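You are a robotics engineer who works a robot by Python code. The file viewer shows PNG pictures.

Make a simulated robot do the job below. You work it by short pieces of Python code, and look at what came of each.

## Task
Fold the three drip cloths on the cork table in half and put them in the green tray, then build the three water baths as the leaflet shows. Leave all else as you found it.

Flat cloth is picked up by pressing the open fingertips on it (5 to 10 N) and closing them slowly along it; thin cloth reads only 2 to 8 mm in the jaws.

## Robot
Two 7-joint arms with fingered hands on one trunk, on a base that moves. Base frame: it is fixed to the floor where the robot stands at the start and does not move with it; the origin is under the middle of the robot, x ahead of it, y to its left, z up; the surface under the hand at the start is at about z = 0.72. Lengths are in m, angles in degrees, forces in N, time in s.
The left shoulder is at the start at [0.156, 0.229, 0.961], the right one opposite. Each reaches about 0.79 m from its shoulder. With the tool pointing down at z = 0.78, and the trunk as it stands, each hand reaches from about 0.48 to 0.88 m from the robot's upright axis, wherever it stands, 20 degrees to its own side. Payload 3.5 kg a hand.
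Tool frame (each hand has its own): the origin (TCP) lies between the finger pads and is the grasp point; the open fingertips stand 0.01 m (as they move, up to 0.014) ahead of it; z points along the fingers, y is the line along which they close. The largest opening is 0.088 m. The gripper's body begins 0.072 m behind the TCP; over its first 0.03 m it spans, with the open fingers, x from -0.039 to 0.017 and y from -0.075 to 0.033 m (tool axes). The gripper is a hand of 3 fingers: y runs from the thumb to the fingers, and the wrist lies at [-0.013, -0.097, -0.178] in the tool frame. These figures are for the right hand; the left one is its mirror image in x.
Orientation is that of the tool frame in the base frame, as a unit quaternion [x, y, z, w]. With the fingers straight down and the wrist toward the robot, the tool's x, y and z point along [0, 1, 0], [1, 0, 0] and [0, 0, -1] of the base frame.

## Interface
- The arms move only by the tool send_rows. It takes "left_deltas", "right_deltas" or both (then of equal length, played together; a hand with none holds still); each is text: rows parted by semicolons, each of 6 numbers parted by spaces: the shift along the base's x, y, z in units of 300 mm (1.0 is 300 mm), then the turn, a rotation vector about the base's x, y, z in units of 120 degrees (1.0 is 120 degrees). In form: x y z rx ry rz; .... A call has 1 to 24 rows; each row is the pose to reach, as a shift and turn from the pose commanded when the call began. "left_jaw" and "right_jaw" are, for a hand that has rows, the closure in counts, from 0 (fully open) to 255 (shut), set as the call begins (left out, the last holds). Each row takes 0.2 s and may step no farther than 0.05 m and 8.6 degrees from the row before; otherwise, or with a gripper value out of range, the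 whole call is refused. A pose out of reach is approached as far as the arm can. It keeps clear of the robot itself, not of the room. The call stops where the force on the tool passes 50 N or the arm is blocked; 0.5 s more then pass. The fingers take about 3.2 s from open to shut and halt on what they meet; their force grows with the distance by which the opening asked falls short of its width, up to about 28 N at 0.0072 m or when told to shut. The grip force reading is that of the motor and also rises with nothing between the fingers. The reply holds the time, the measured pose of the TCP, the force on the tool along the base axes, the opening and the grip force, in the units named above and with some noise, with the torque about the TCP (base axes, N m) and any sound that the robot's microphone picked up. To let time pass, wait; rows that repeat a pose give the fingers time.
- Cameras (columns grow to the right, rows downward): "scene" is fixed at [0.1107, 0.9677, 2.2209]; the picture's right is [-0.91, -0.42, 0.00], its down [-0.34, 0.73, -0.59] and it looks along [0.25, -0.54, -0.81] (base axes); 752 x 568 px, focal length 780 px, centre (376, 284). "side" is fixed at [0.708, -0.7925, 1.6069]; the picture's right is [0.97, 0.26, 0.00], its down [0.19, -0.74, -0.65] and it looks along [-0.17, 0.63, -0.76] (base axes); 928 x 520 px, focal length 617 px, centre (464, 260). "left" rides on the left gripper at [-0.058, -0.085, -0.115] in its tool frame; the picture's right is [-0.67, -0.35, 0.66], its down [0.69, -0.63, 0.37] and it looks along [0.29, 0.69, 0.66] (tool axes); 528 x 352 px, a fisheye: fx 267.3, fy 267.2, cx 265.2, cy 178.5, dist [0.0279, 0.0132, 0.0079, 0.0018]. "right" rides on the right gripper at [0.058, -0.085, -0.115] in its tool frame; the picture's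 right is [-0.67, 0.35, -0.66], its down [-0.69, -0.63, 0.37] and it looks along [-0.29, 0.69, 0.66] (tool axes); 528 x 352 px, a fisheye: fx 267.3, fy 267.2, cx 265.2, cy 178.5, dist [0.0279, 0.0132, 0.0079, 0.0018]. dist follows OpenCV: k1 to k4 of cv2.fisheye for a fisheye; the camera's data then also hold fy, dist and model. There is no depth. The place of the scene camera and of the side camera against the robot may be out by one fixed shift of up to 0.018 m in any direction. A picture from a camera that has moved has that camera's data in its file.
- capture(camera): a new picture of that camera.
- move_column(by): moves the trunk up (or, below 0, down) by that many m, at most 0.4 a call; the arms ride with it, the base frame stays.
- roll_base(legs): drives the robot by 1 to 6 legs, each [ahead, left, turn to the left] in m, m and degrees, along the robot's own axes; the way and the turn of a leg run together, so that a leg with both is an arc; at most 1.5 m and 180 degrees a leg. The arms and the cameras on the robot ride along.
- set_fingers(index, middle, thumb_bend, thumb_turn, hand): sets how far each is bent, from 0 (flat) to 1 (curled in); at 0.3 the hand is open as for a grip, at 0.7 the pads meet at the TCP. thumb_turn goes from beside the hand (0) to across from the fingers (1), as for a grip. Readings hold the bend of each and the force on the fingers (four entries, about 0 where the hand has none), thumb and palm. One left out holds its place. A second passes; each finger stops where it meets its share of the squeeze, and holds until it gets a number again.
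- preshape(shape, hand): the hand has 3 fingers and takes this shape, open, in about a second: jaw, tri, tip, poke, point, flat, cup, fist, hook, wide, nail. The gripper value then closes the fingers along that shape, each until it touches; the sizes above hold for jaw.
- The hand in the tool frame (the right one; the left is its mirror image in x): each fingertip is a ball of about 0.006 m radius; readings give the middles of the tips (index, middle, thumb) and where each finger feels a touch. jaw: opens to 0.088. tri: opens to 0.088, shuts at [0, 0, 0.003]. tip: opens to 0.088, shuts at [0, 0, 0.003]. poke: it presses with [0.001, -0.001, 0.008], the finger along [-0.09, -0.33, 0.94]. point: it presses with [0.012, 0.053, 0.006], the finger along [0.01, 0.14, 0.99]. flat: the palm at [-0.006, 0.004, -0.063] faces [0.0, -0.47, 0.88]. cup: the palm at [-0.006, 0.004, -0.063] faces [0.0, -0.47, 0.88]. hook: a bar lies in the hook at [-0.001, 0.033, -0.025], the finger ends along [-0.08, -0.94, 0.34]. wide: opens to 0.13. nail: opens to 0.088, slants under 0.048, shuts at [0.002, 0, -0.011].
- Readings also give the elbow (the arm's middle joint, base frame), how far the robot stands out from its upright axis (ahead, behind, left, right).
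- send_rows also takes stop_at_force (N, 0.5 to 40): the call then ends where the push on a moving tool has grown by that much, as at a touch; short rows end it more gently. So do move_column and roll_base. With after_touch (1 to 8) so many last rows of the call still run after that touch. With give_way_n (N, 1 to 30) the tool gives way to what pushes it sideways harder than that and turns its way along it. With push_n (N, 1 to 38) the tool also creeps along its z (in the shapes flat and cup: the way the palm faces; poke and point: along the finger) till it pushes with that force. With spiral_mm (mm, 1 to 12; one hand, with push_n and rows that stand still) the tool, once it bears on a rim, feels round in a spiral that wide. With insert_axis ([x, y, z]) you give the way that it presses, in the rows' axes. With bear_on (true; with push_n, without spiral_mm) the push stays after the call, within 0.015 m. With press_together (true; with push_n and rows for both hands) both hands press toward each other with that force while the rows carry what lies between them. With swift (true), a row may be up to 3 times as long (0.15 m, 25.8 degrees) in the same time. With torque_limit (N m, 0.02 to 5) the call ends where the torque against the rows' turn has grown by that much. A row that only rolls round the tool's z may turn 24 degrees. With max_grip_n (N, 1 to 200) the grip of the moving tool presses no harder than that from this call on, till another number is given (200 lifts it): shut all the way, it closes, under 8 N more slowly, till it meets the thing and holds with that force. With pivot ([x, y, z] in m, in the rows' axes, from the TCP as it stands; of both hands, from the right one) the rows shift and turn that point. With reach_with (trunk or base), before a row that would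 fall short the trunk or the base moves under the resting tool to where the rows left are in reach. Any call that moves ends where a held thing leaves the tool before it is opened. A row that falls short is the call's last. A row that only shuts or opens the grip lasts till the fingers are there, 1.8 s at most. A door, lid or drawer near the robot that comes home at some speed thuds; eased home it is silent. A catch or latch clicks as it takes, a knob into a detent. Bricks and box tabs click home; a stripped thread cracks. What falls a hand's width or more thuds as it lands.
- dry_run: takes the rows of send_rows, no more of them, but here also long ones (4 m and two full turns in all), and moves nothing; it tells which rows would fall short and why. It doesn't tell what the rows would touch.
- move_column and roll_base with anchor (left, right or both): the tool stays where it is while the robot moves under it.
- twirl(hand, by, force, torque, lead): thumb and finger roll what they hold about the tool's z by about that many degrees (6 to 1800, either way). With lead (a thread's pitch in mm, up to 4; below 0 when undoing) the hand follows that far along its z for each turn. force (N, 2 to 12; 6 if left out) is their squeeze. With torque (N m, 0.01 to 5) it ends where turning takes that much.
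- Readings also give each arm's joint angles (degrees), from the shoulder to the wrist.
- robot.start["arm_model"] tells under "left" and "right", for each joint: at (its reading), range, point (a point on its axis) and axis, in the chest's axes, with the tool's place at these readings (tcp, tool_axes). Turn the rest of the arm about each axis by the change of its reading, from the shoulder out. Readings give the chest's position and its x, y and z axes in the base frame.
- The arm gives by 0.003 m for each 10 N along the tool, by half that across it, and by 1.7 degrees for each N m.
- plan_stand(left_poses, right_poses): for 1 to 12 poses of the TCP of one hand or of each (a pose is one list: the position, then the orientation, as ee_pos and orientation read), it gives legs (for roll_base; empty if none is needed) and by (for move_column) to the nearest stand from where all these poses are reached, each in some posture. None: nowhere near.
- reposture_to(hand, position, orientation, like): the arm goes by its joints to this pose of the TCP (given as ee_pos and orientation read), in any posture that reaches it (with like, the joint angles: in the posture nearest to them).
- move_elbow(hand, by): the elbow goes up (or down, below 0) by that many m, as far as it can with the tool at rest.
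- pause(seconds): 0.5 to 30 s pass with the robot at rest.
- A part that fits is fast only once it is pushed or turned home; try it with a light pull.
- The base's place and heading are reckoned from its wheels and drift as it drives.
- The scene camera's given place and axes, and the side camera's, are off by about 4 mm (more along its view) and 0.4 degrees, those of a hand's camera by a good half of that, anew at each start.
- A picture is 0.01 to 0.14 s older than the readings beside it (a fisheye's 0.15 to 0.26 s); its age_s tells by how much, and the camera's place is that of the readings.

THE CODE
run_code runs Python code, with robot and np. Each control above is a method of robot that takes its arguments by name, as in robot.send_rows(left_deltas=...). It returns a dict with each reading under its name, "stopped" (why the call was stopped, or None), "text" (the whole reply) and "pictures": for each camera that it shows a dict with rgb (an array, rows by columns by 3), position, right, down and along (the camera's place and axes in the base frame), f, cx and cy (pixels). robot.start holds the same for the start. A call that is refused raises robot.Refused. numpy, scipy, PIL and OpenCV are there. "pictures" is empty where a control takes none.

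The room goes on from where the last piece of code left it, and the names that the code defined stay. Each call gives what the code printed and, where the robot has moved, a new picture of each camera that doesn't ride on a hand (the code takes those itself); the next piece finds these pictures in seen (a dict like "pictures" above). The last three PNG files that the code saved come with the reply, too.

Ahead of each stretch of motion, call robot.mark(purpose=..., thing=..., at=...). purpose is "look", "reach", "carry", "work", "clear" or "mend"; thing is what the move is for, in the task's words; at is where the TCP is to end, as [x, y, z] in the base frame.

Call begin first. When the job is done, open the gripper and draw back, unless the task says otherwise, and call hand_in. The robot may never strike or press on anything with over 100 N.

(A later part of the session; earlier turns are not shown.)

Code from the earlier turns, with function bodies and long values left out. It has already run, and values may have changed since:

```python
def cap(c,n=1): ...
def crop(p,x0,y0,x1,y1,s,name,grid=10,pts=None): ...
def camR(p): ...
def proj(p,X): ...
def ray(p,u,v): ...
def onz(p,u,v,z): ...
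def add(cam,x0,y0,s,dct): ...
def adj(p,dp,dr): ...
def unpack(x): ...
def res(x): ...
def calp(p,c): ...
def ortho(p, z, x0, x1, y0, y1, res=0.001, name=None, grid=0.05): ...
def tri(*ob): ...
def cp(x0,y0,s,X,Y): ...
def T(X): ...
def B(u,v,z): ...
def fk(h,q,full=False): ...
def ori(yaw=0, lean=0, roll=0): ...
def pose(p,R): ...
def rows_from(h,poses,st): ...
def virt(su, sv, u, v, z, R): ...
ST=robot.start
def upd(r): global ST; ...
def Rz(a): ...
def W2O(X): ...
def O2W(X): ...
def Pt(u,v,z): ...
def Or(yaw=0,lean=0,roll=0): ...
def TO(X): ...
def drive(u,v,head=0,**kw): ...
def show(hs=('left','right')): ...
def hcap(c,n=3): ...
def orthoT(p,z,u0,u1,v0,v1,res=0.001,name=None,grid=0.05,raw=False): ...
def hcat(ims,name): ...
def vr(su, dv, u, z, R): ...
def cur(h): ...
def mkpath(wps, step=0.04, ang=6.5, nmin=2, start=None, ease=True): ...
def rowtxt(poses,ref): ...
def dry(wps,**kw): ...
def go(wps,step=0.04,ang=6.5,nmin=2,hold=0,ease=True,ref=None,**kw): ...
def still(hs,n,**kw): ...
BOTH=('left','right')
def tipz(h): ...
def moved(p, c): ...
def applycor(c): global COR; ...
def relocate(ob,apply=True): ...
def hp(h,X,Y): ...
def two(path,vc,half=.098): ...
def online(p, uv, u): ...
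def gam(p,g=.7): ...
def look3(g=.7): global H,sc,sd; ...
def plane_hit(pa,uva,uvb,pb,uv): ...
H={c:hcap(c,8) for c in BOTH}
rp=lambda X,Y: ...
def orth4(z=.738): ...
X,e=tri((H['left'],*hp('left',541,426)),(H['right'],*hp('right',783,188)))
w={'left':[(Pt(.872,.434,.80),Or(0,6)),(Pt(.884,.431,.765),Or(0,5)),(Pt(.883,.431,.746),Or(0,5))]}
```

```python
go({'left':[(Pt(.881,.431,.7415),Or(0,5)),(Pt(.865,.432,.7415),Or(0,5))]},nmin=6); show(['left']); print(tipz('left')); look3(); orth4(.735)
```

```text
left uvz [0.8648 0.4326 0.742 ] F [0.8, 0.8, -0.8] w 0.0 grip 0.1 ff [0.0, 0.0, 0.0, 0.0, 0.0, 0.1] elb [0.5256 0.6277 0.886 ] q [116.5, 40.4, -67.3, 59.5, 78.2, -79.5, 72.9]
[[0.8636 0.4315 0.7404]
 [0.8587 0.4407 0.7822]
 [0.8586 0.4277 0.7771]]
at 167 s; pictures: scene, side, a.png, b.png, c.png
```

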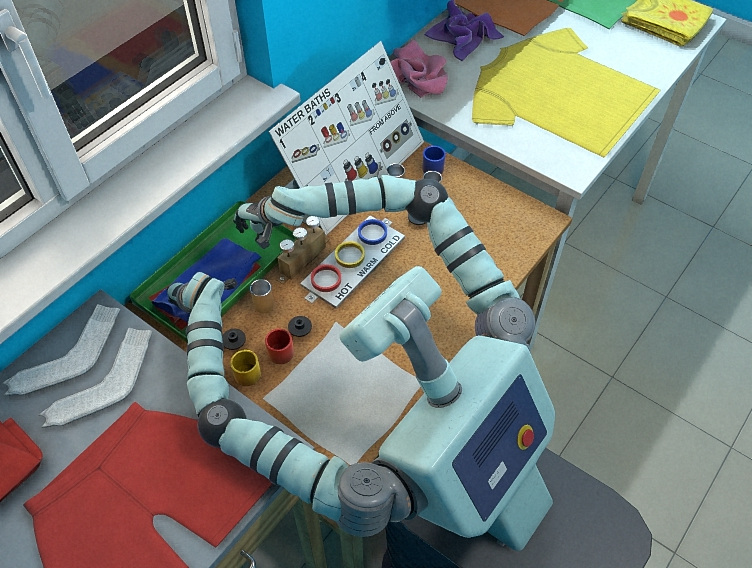

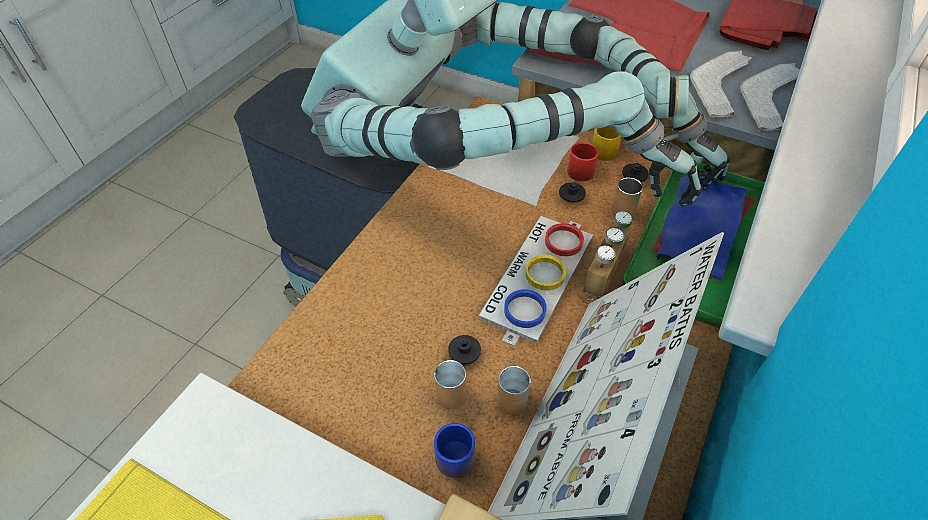

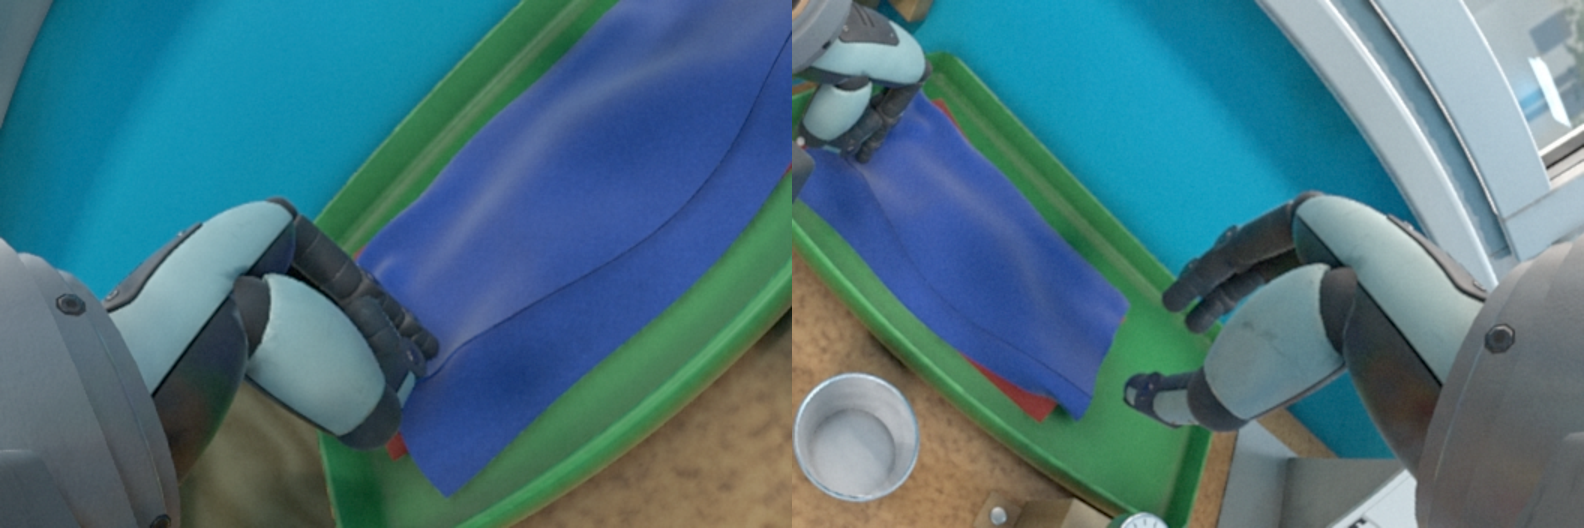

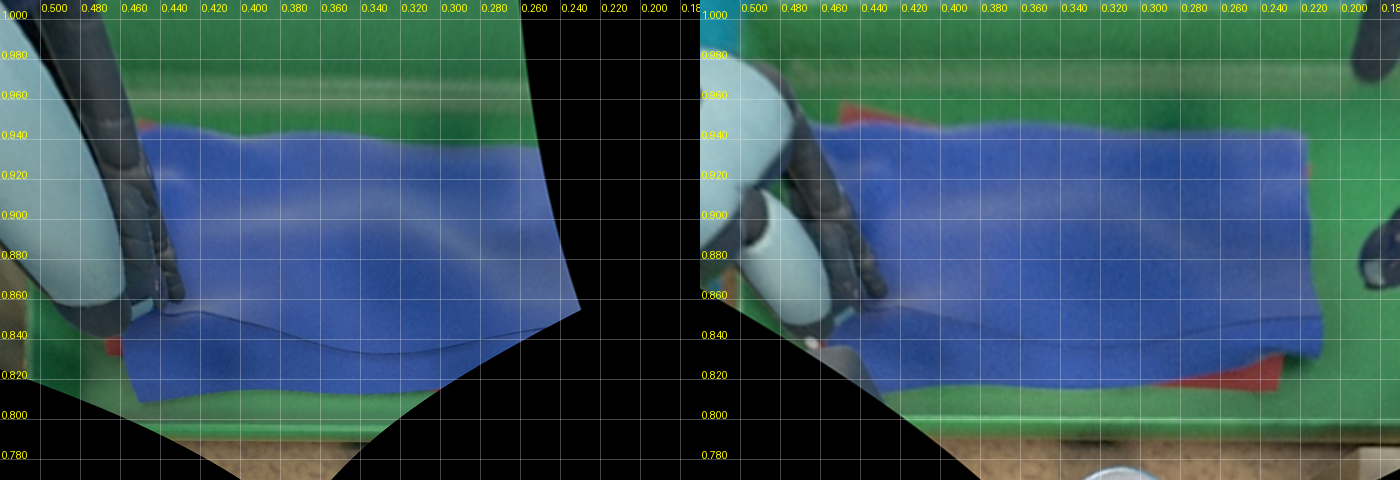

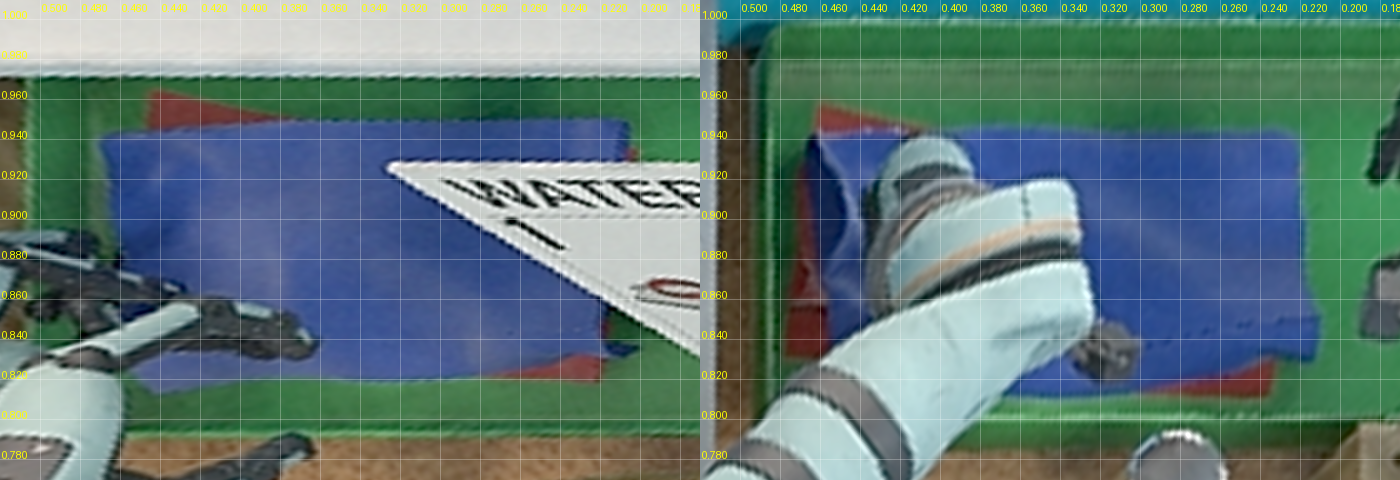

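```python
go({'left':[(Pt(.862,.435,.775),Or(0,7.5))]},nmin=3)
upd(robot.preshape(shape='jaw',hand='left'))
go({'left':[(Pt(.857,.436,.768),Or(0,7.5)),(Pt(.856,.436,.752),Or(0,7.5))]},nmin=7,left_jaw=100); print(tipz('left'))
go({'left':[(Pt(.856,.436,.7365),Or(0,7.5))]},nmin=4); show(['left']); print(tipz('left')); look3(); orth4(.735)
```

```text
[[0.8897 0.4321 0.7538]
 [0.89   0.4455 0.7533]
 [0.8243 0.4363 0.745 ]]
left uvz [0.8551 0.436  0.7386] F [0.6, -1.0, 5.4] w 0.0528 grip 0.1 ff [0.0, 0.0, 0.0, 0.0, 0.1, 0.1] elb [0.5223 0.6454 0.886 ] q [115.5, 43.8, -69.4, 66.8, 75.4, -78.4, 77.9]
[[0.888  0.432  0.74  ]
 [0.8882 0.4454 0.7396]
 [0.823  0.4355 0.7319]]
at 171 s; pictures: scene, side, a.png, b.png, c.png
```

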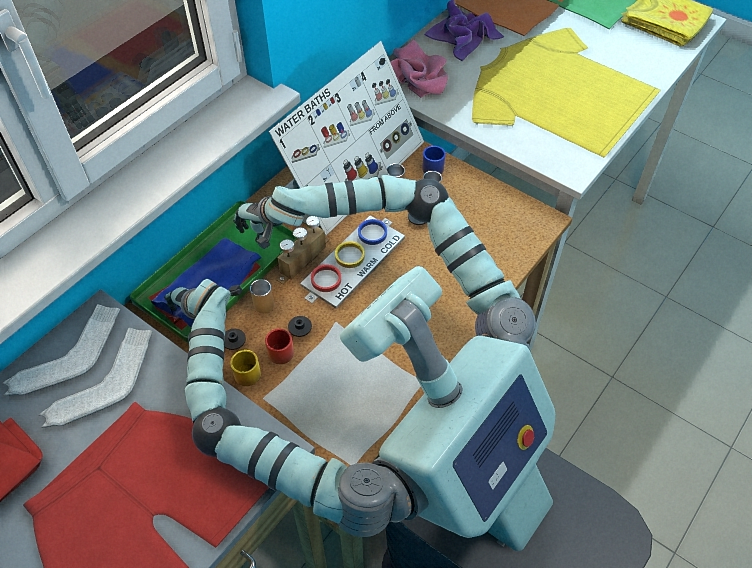

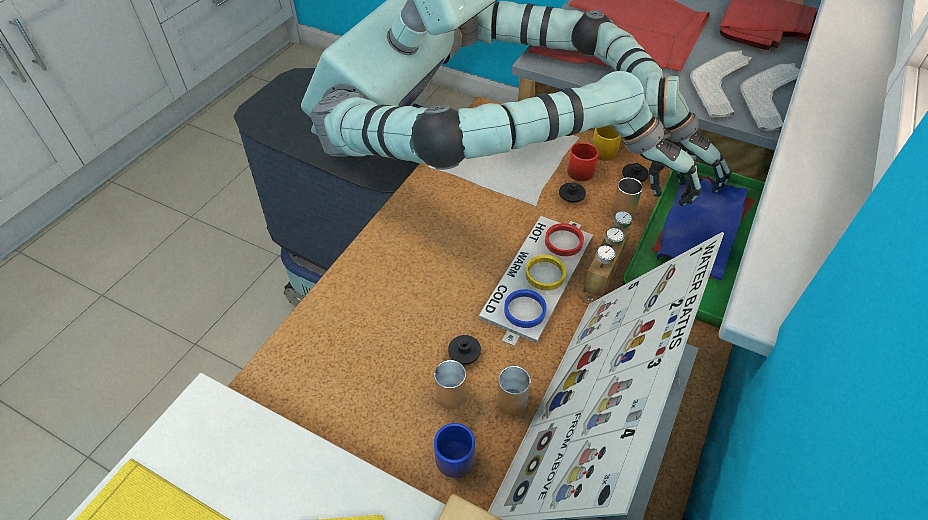

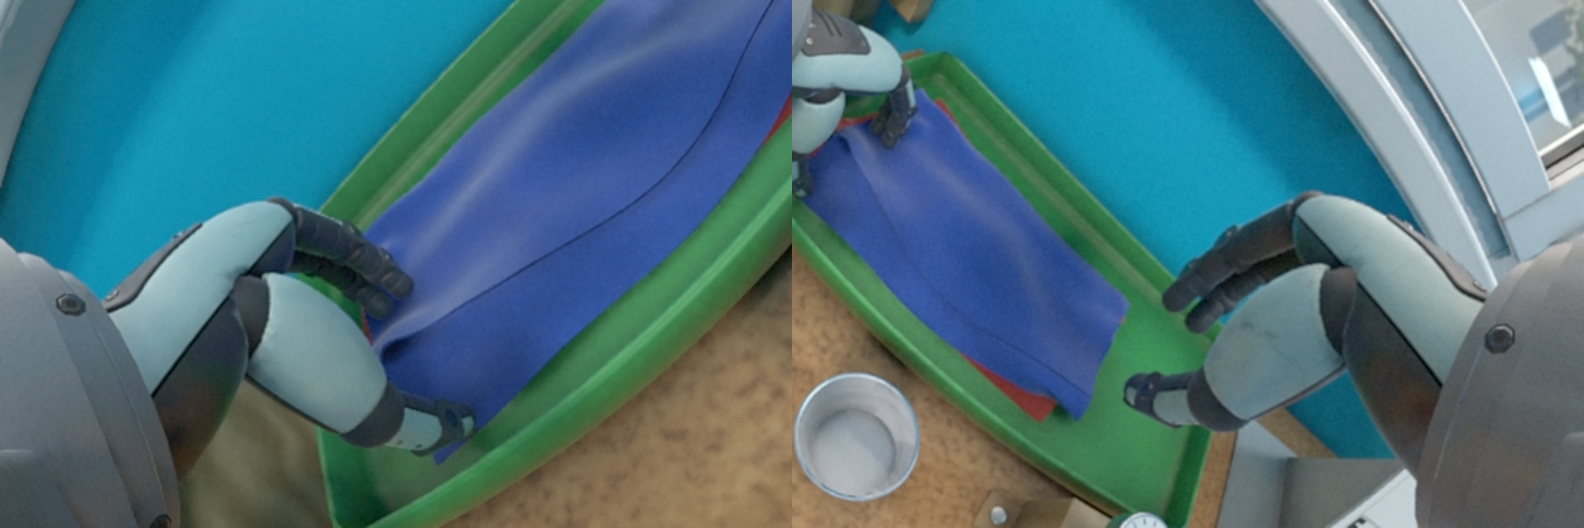

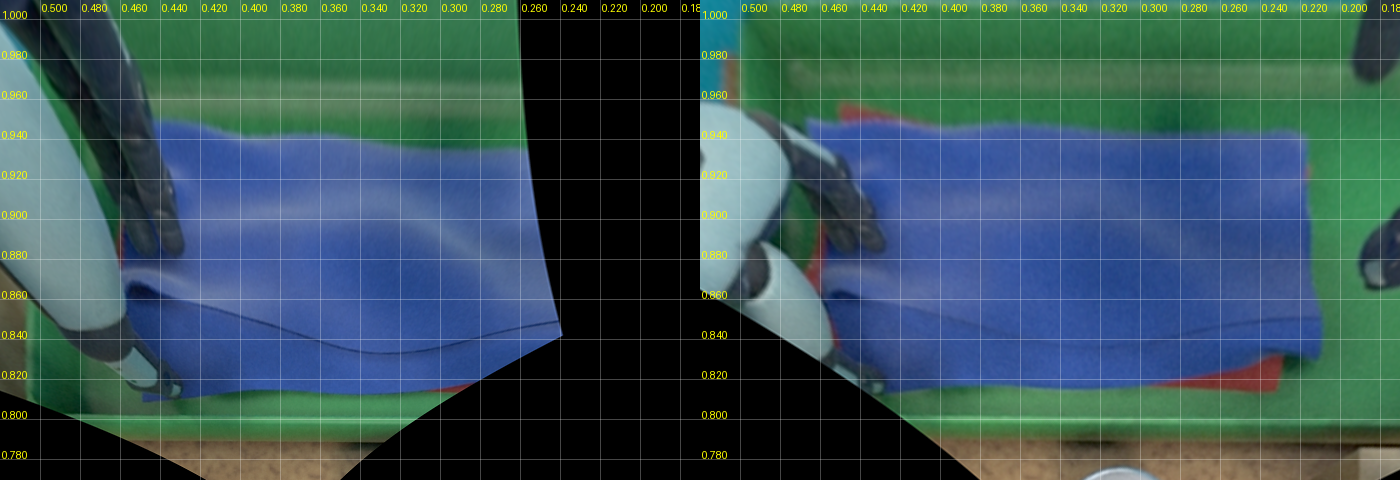

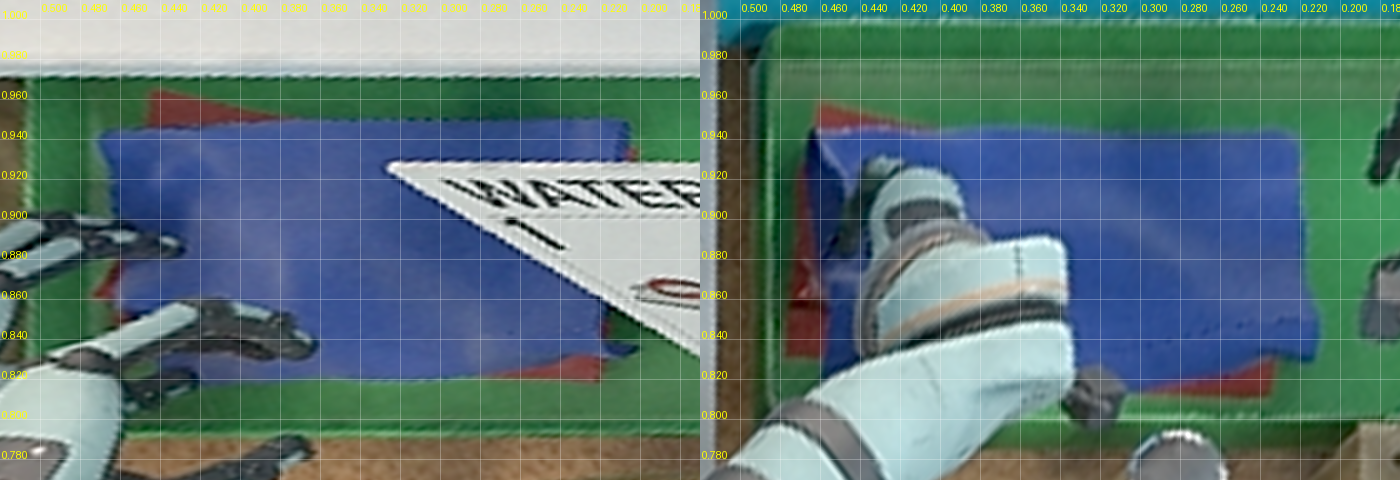

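```python
import inspect
show(BOTH)
look3()
```

```text
left uvz [0.8551 0.436  0.7386] F [0.6, -1.0, 5.4] w 0.0528 grip 0.1 ff [0.0, 0.0, 0.0, 0.0, 0.1, 0.1] elb [0.5223 0.6454 0.886 ] q [115.5, 43.8, -69.4, 66.8, 75.4, -78.4, 77.9]
right uvz [0.8189 0.2389 0.8607] F [0.2, 0.1, -1.0] w 0.0283 grip 0.1 ff [0.1, 0.1, 0.1, 0.0, 0.0, 0.1] elb [0.4789 0.0338 1.014 ] q [142.9, 52.7, -97.2, 73.7, -120.6, 72.5, -142.8]
at 171 s; pictures: a.png, b.png, c.png
```

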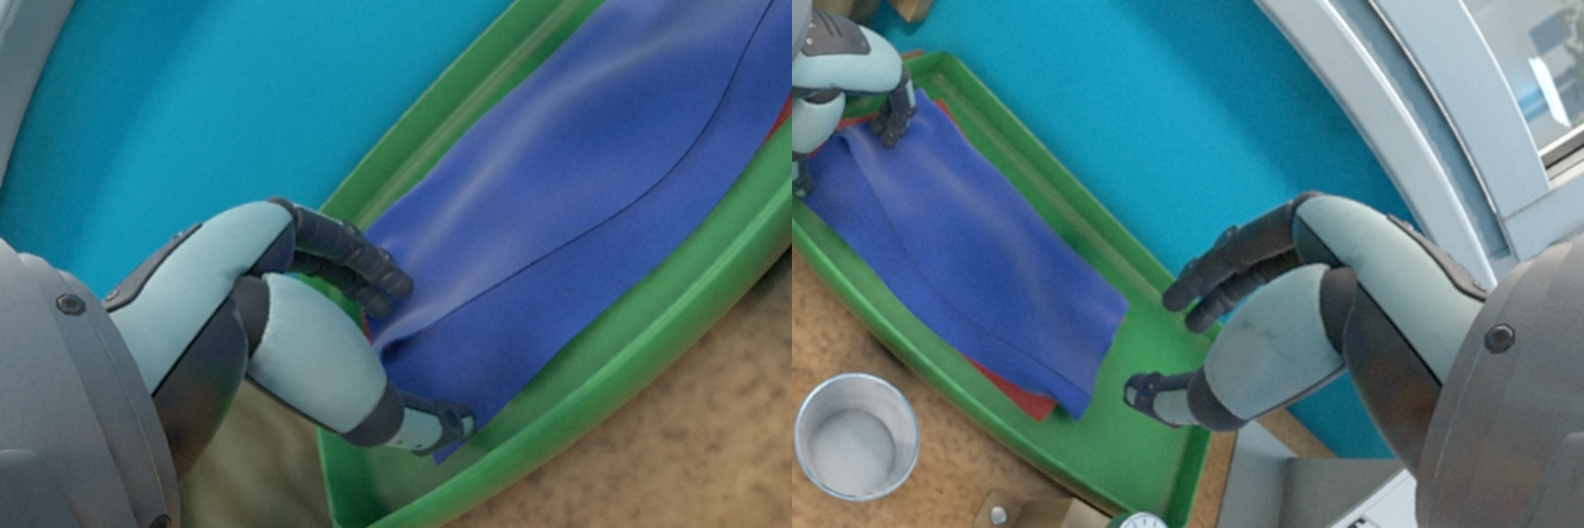

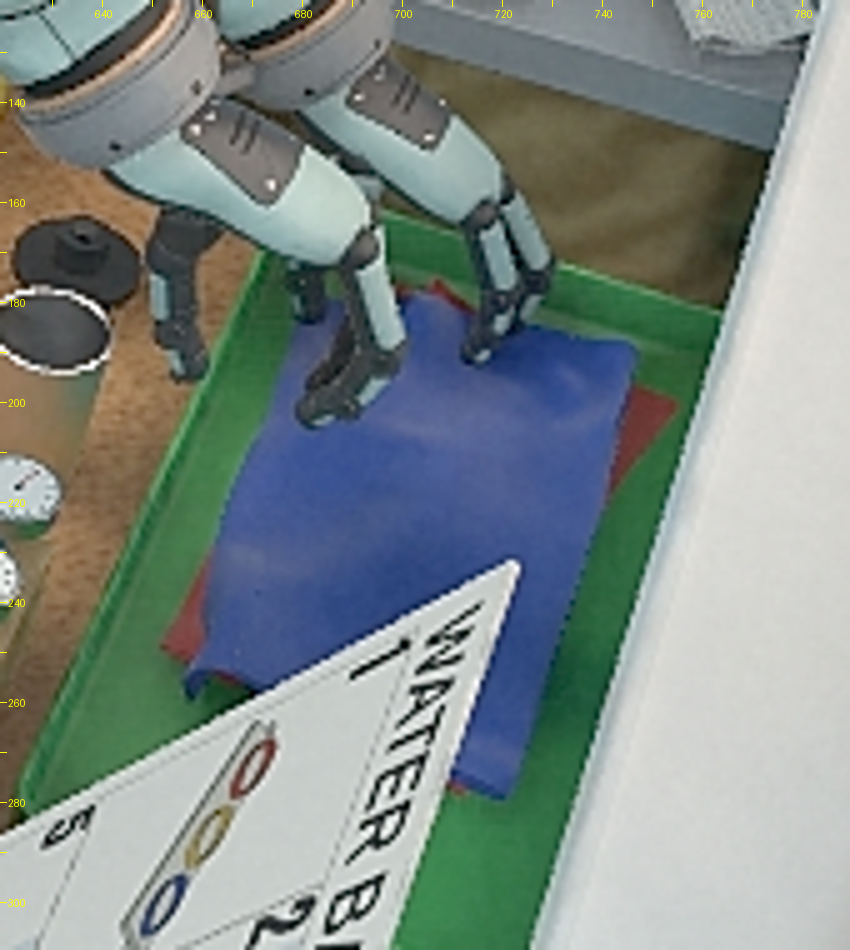

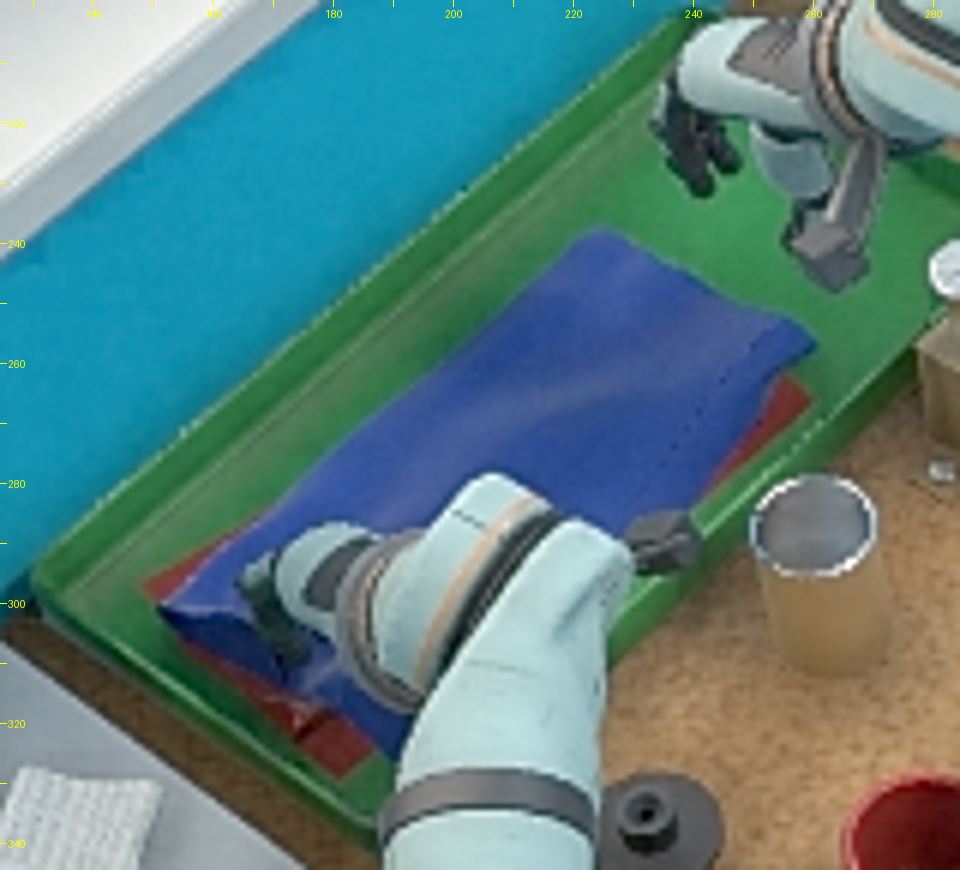

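```python
print(tipz('left'))
robot.mark(purpose='mend',thing='blue drip cloth',at=[float(x) for x in Pt(.855,.436,.738)])
r=go({'left':[(Pt(.855,.436,.7383),Or(0,5.5))]},nmin=2,push_n=4)
show(['left']); print(tipz('left'))
r=still(['left'],3,push_n=4,left_jaw=172)
show(['left']); print(tipz('left'))
look3()
```

```text
[[0.888  0.432  0.74  ]
 [0.8882 0.4454 0.7396]
 [0.823  0.4355 0.7319]]
left uvz [0.8551 0.4363 0.7375] F [0.7, -0.8, 3.9] w 0.0528 grip 0.1 ff [0.0, 0.1, 0.1, 0.0, 0.0, 0.0] elb [0.5232 0.6405 0.887 ] q [115.9, 42.8, -69.0, 64.4, 78.0, -79.7, 75.9]
[[0.8881 0.4323 0.7377]
 [0.8883 0.4457 0.7374]
 [0.8228 0.4358 0.7319]]
left uvz [0.8555 0.4362 0.7354] F [1.3, -0.6, 2.1] w 0.0224 grip 2.6 ff [0.0, 0.0, 0.0, 0.0, 0.0, 0.0] elb [0.5232 0.6405 0.886 ] q [115.7, 42.9, -69.1, 64.7, 77.5, -79.4, 76.2]
[[0.8696 0.4314 0.7333]
 [0.8718 0.4458 0.7351]
 [0.8435 0.4353 0.7327]]
at 174 s; pictures: scene, side, a.png, b.png, c.png
```

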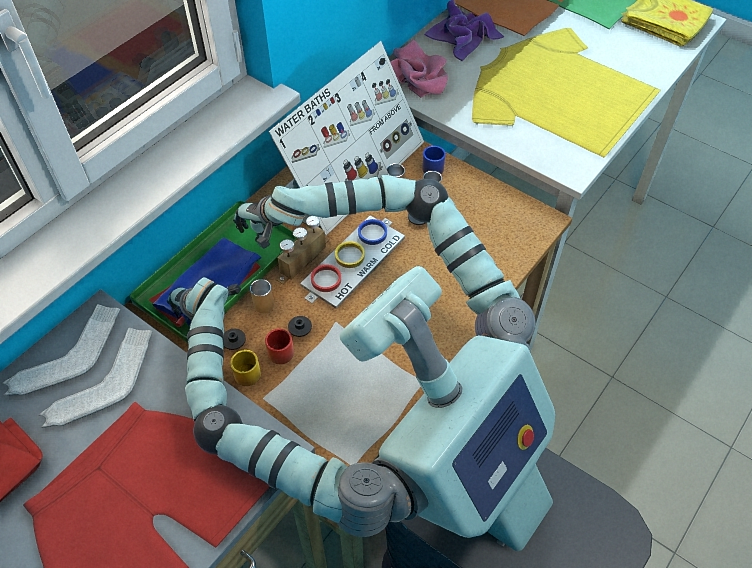

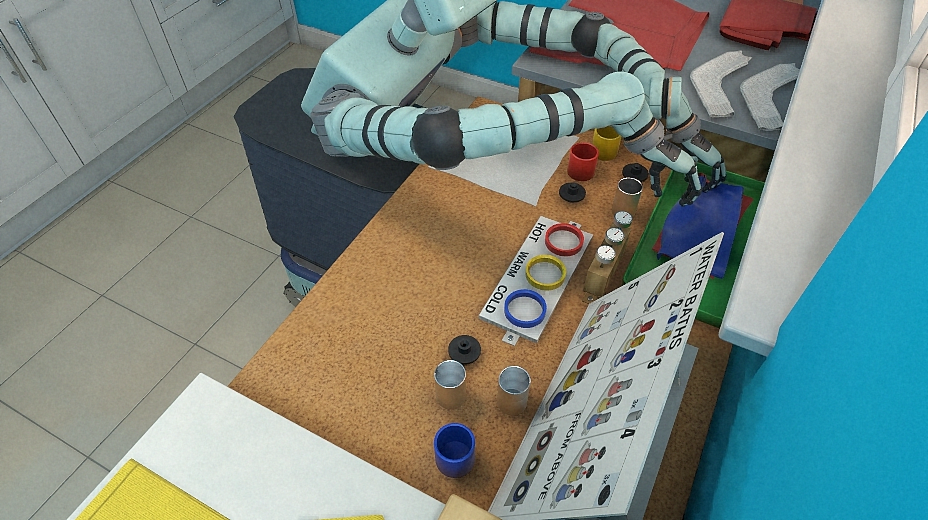

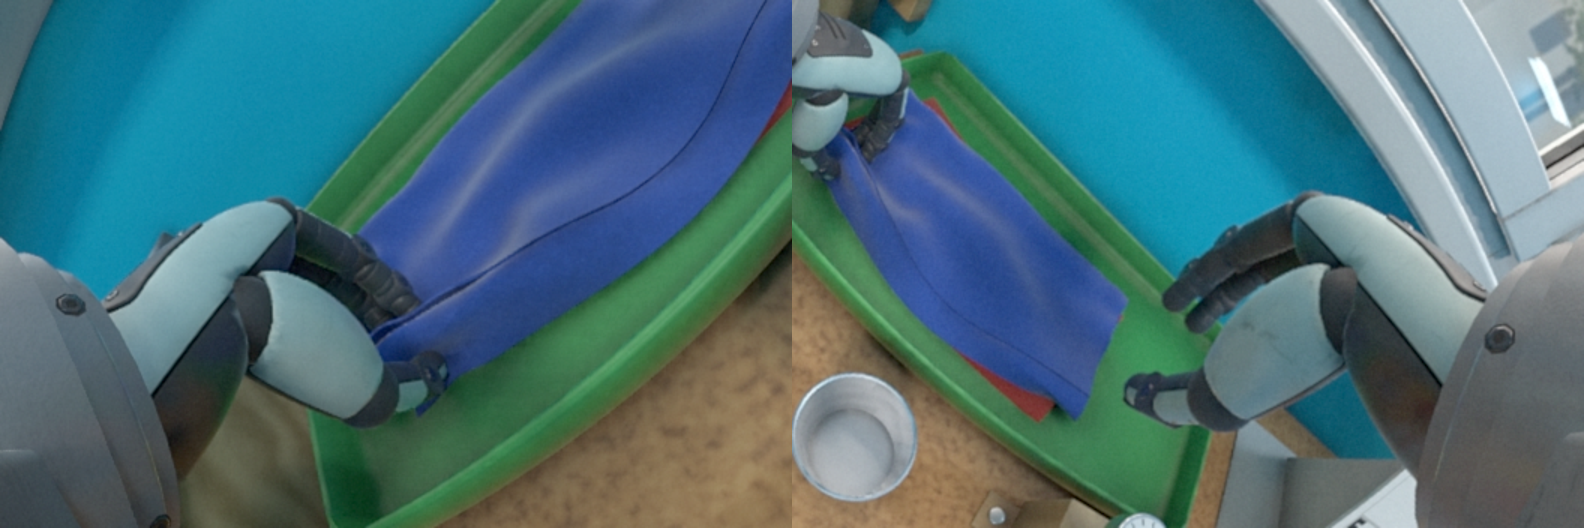

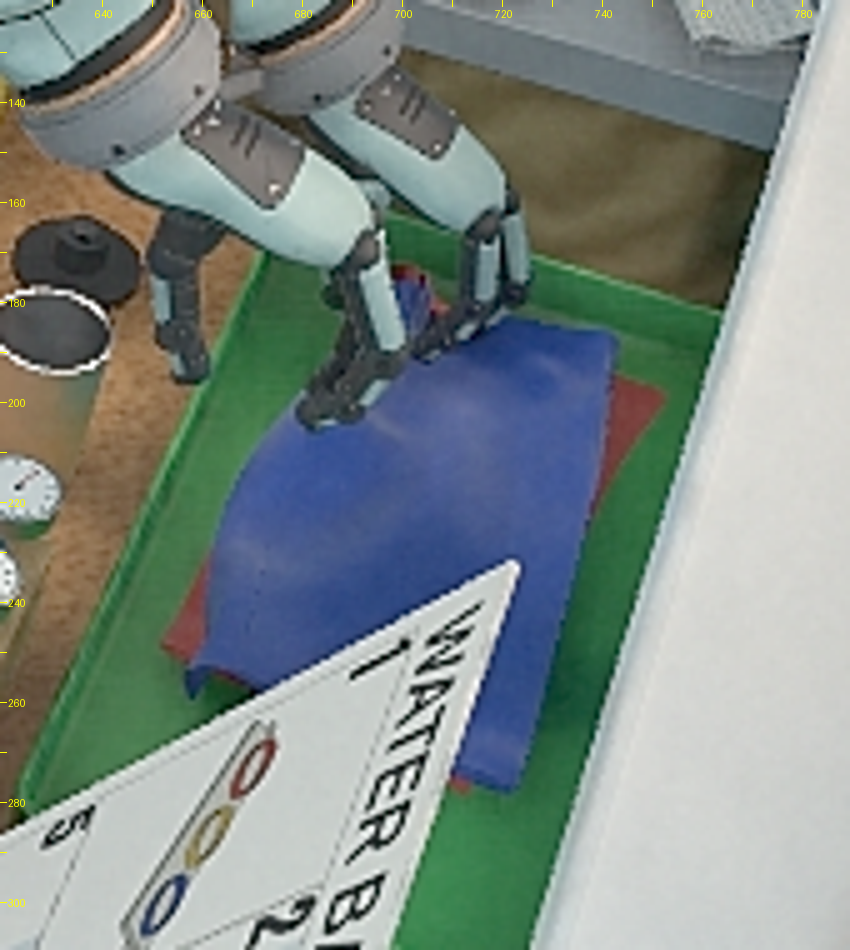

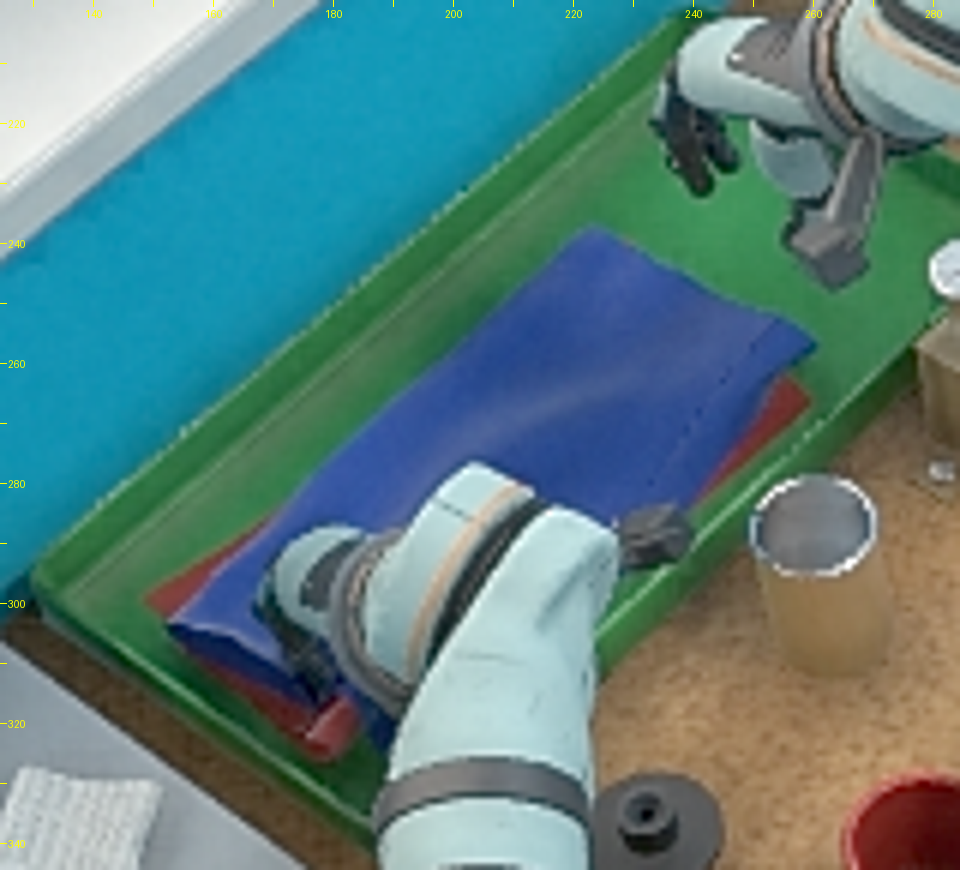

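```python
crop(gam(H['left'],.55),220,150,340,290,7,'a.png')
crop(gam(H['right'],.55),0,40,130,170,7,'b.png')
sd=hcap('side',8); sc=hcap('scene',8)
hcat([crop(gam(sd,.6),670,155,760,225,9,'t1.png'),crop(gam(sc,.6),140,275,210,345,9,'t2.png')],'c.png')
```

```text
at 174 s; pictures: t1.png, t2.png, c.png
```

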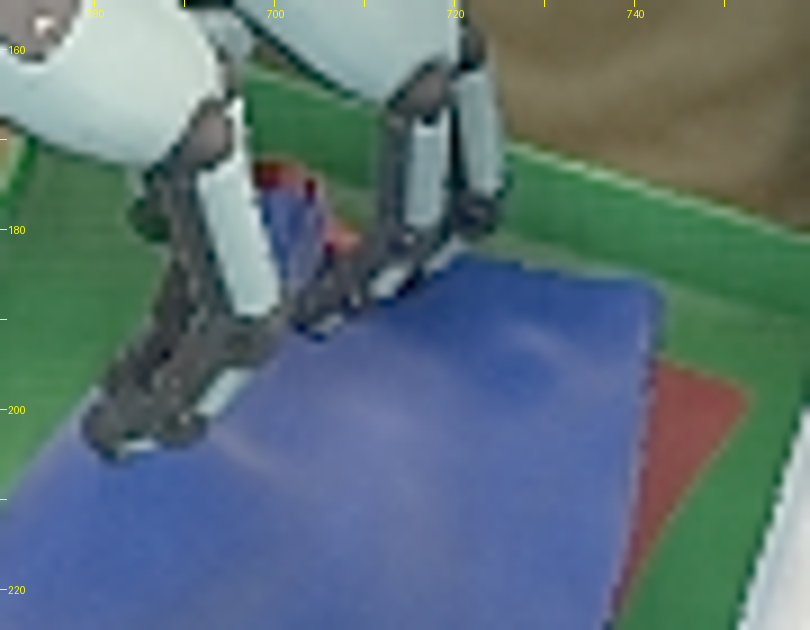

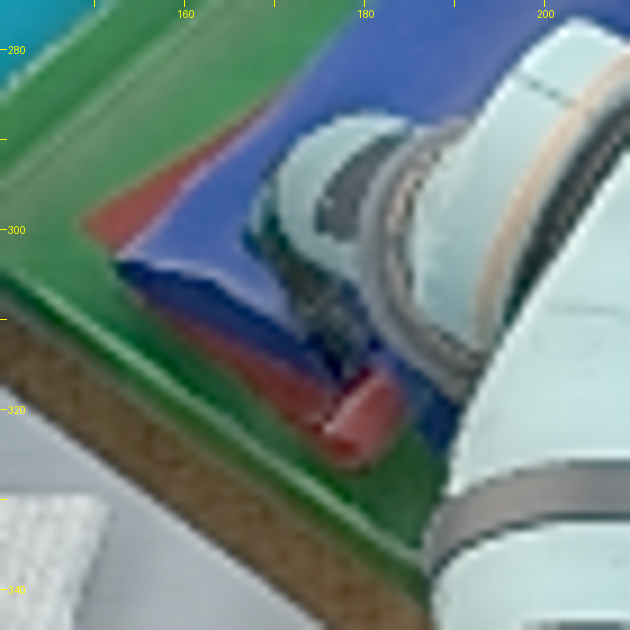

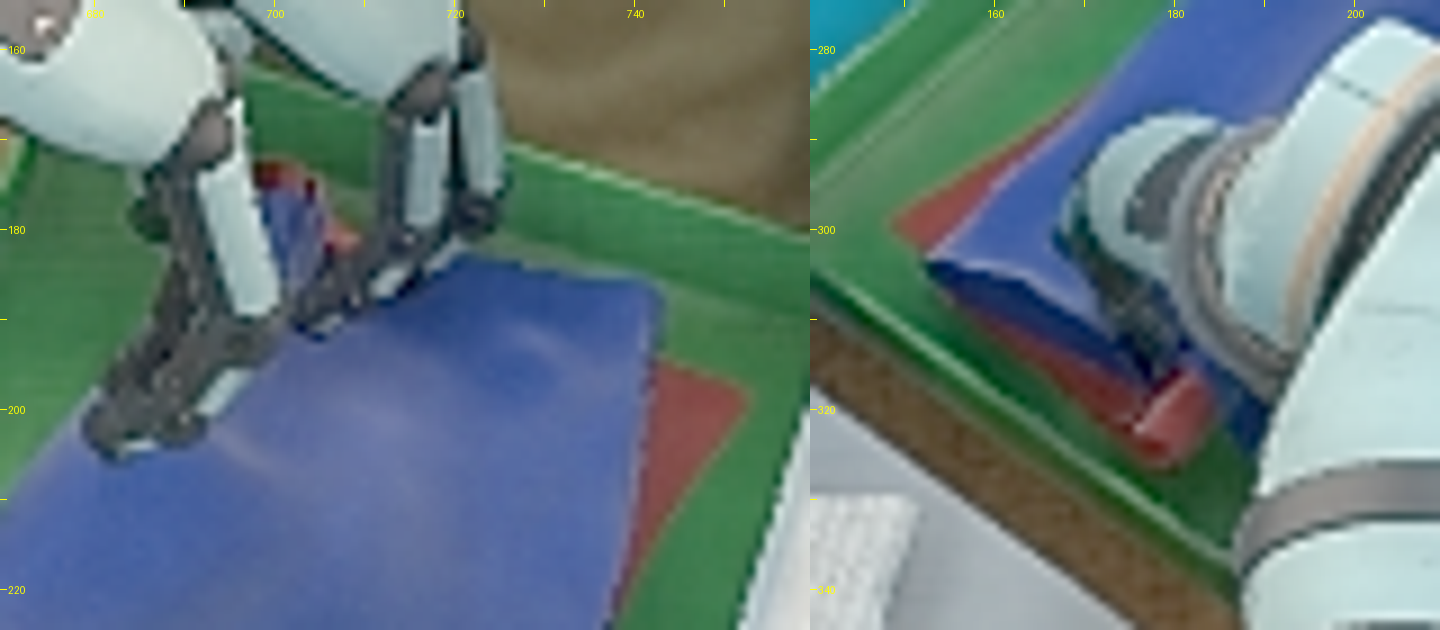

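```python
H={c:hcap(c,6) for c in BOTH}
crop(gam(H['left'],.55),220,150,340,290,7,'a.png')
crop(gam(H['right'],.55),0,40,130,170,7,'b.png')
```

```text
at 174 s; pictures: a.png, b.png
```

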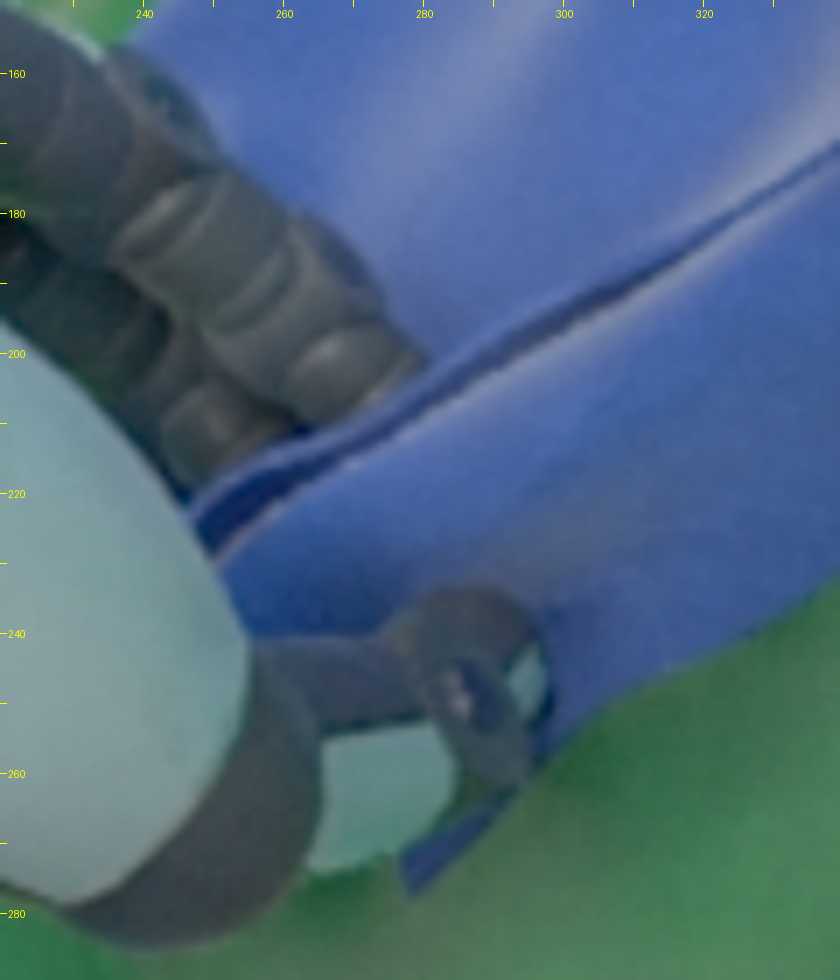

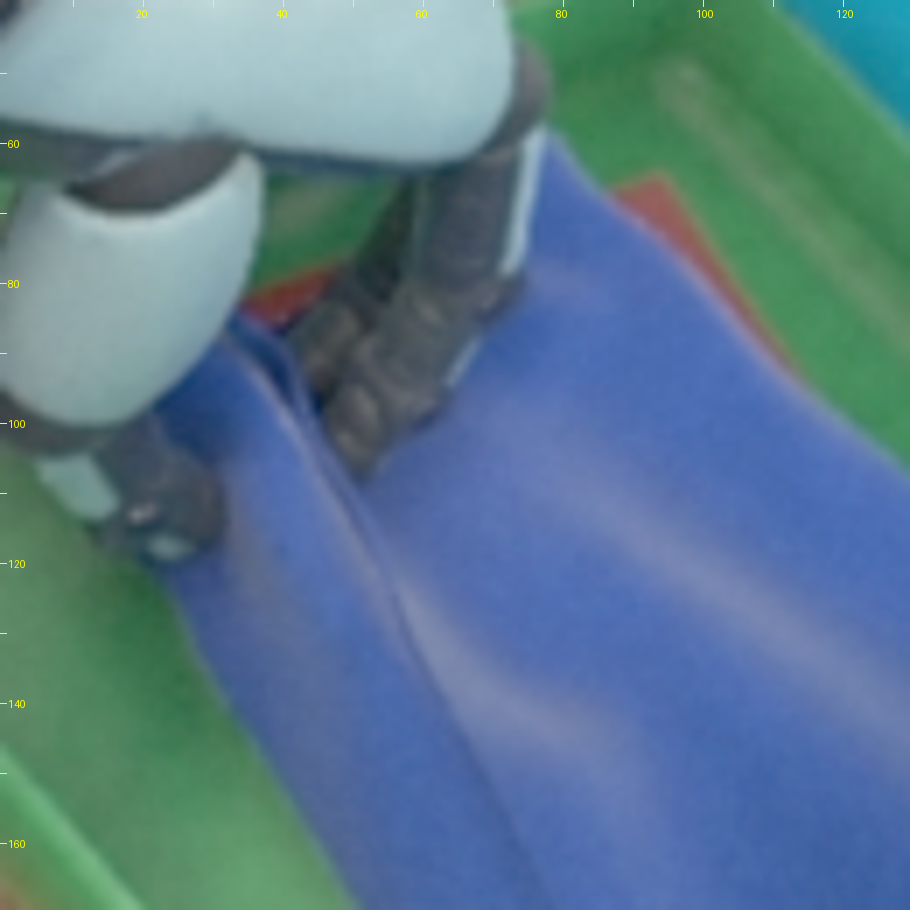

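```python
robot.mark(purpose='clear',thing='blue drip cloth',at=[float(x) for x in Pt(.82,.425,.86)])
r=go({'left':[(Pt(.856,.436,.765),Or(0,5.5)),(Pt(.85,.434,.81),Or(0,6)),(Pt(.82,.425,.86),Or(0,7))]},step=.02)
show(BOTH); look3(); orth4()
```

```text
STOPPED: stopped in row 4 (left hand): the held thing left the tool; the commanded pose is now the measured one
left uvz [0.8533 0.4352 0.7918] F [-0.8, 0.0, -1.0] w 0.0252 grip 0.1 ff [0.1, 0.0, 0.0, 0.1, 0.0, 0.0] elb [0.5228 0.6373 0.911 ] q [120.4, 43.4, -66.4, 63.5, 82.6, -85.2, 75.0]
right uvz [0.8202 0.2385 0.8599] F [0.5, 0.9, -1.3] w 0.0283 grip 0.1 ff [0.1, 0.0, 0.0, 0.0, 0.1, 0.0] elb [0.4789 0.0338 1.013 ] q [143.0, 52.7, -97.2, 73.6, -120.5, 72.5, -142.9]
at 175 s; pictures: scene, side, a.png, b.png, c.png
```

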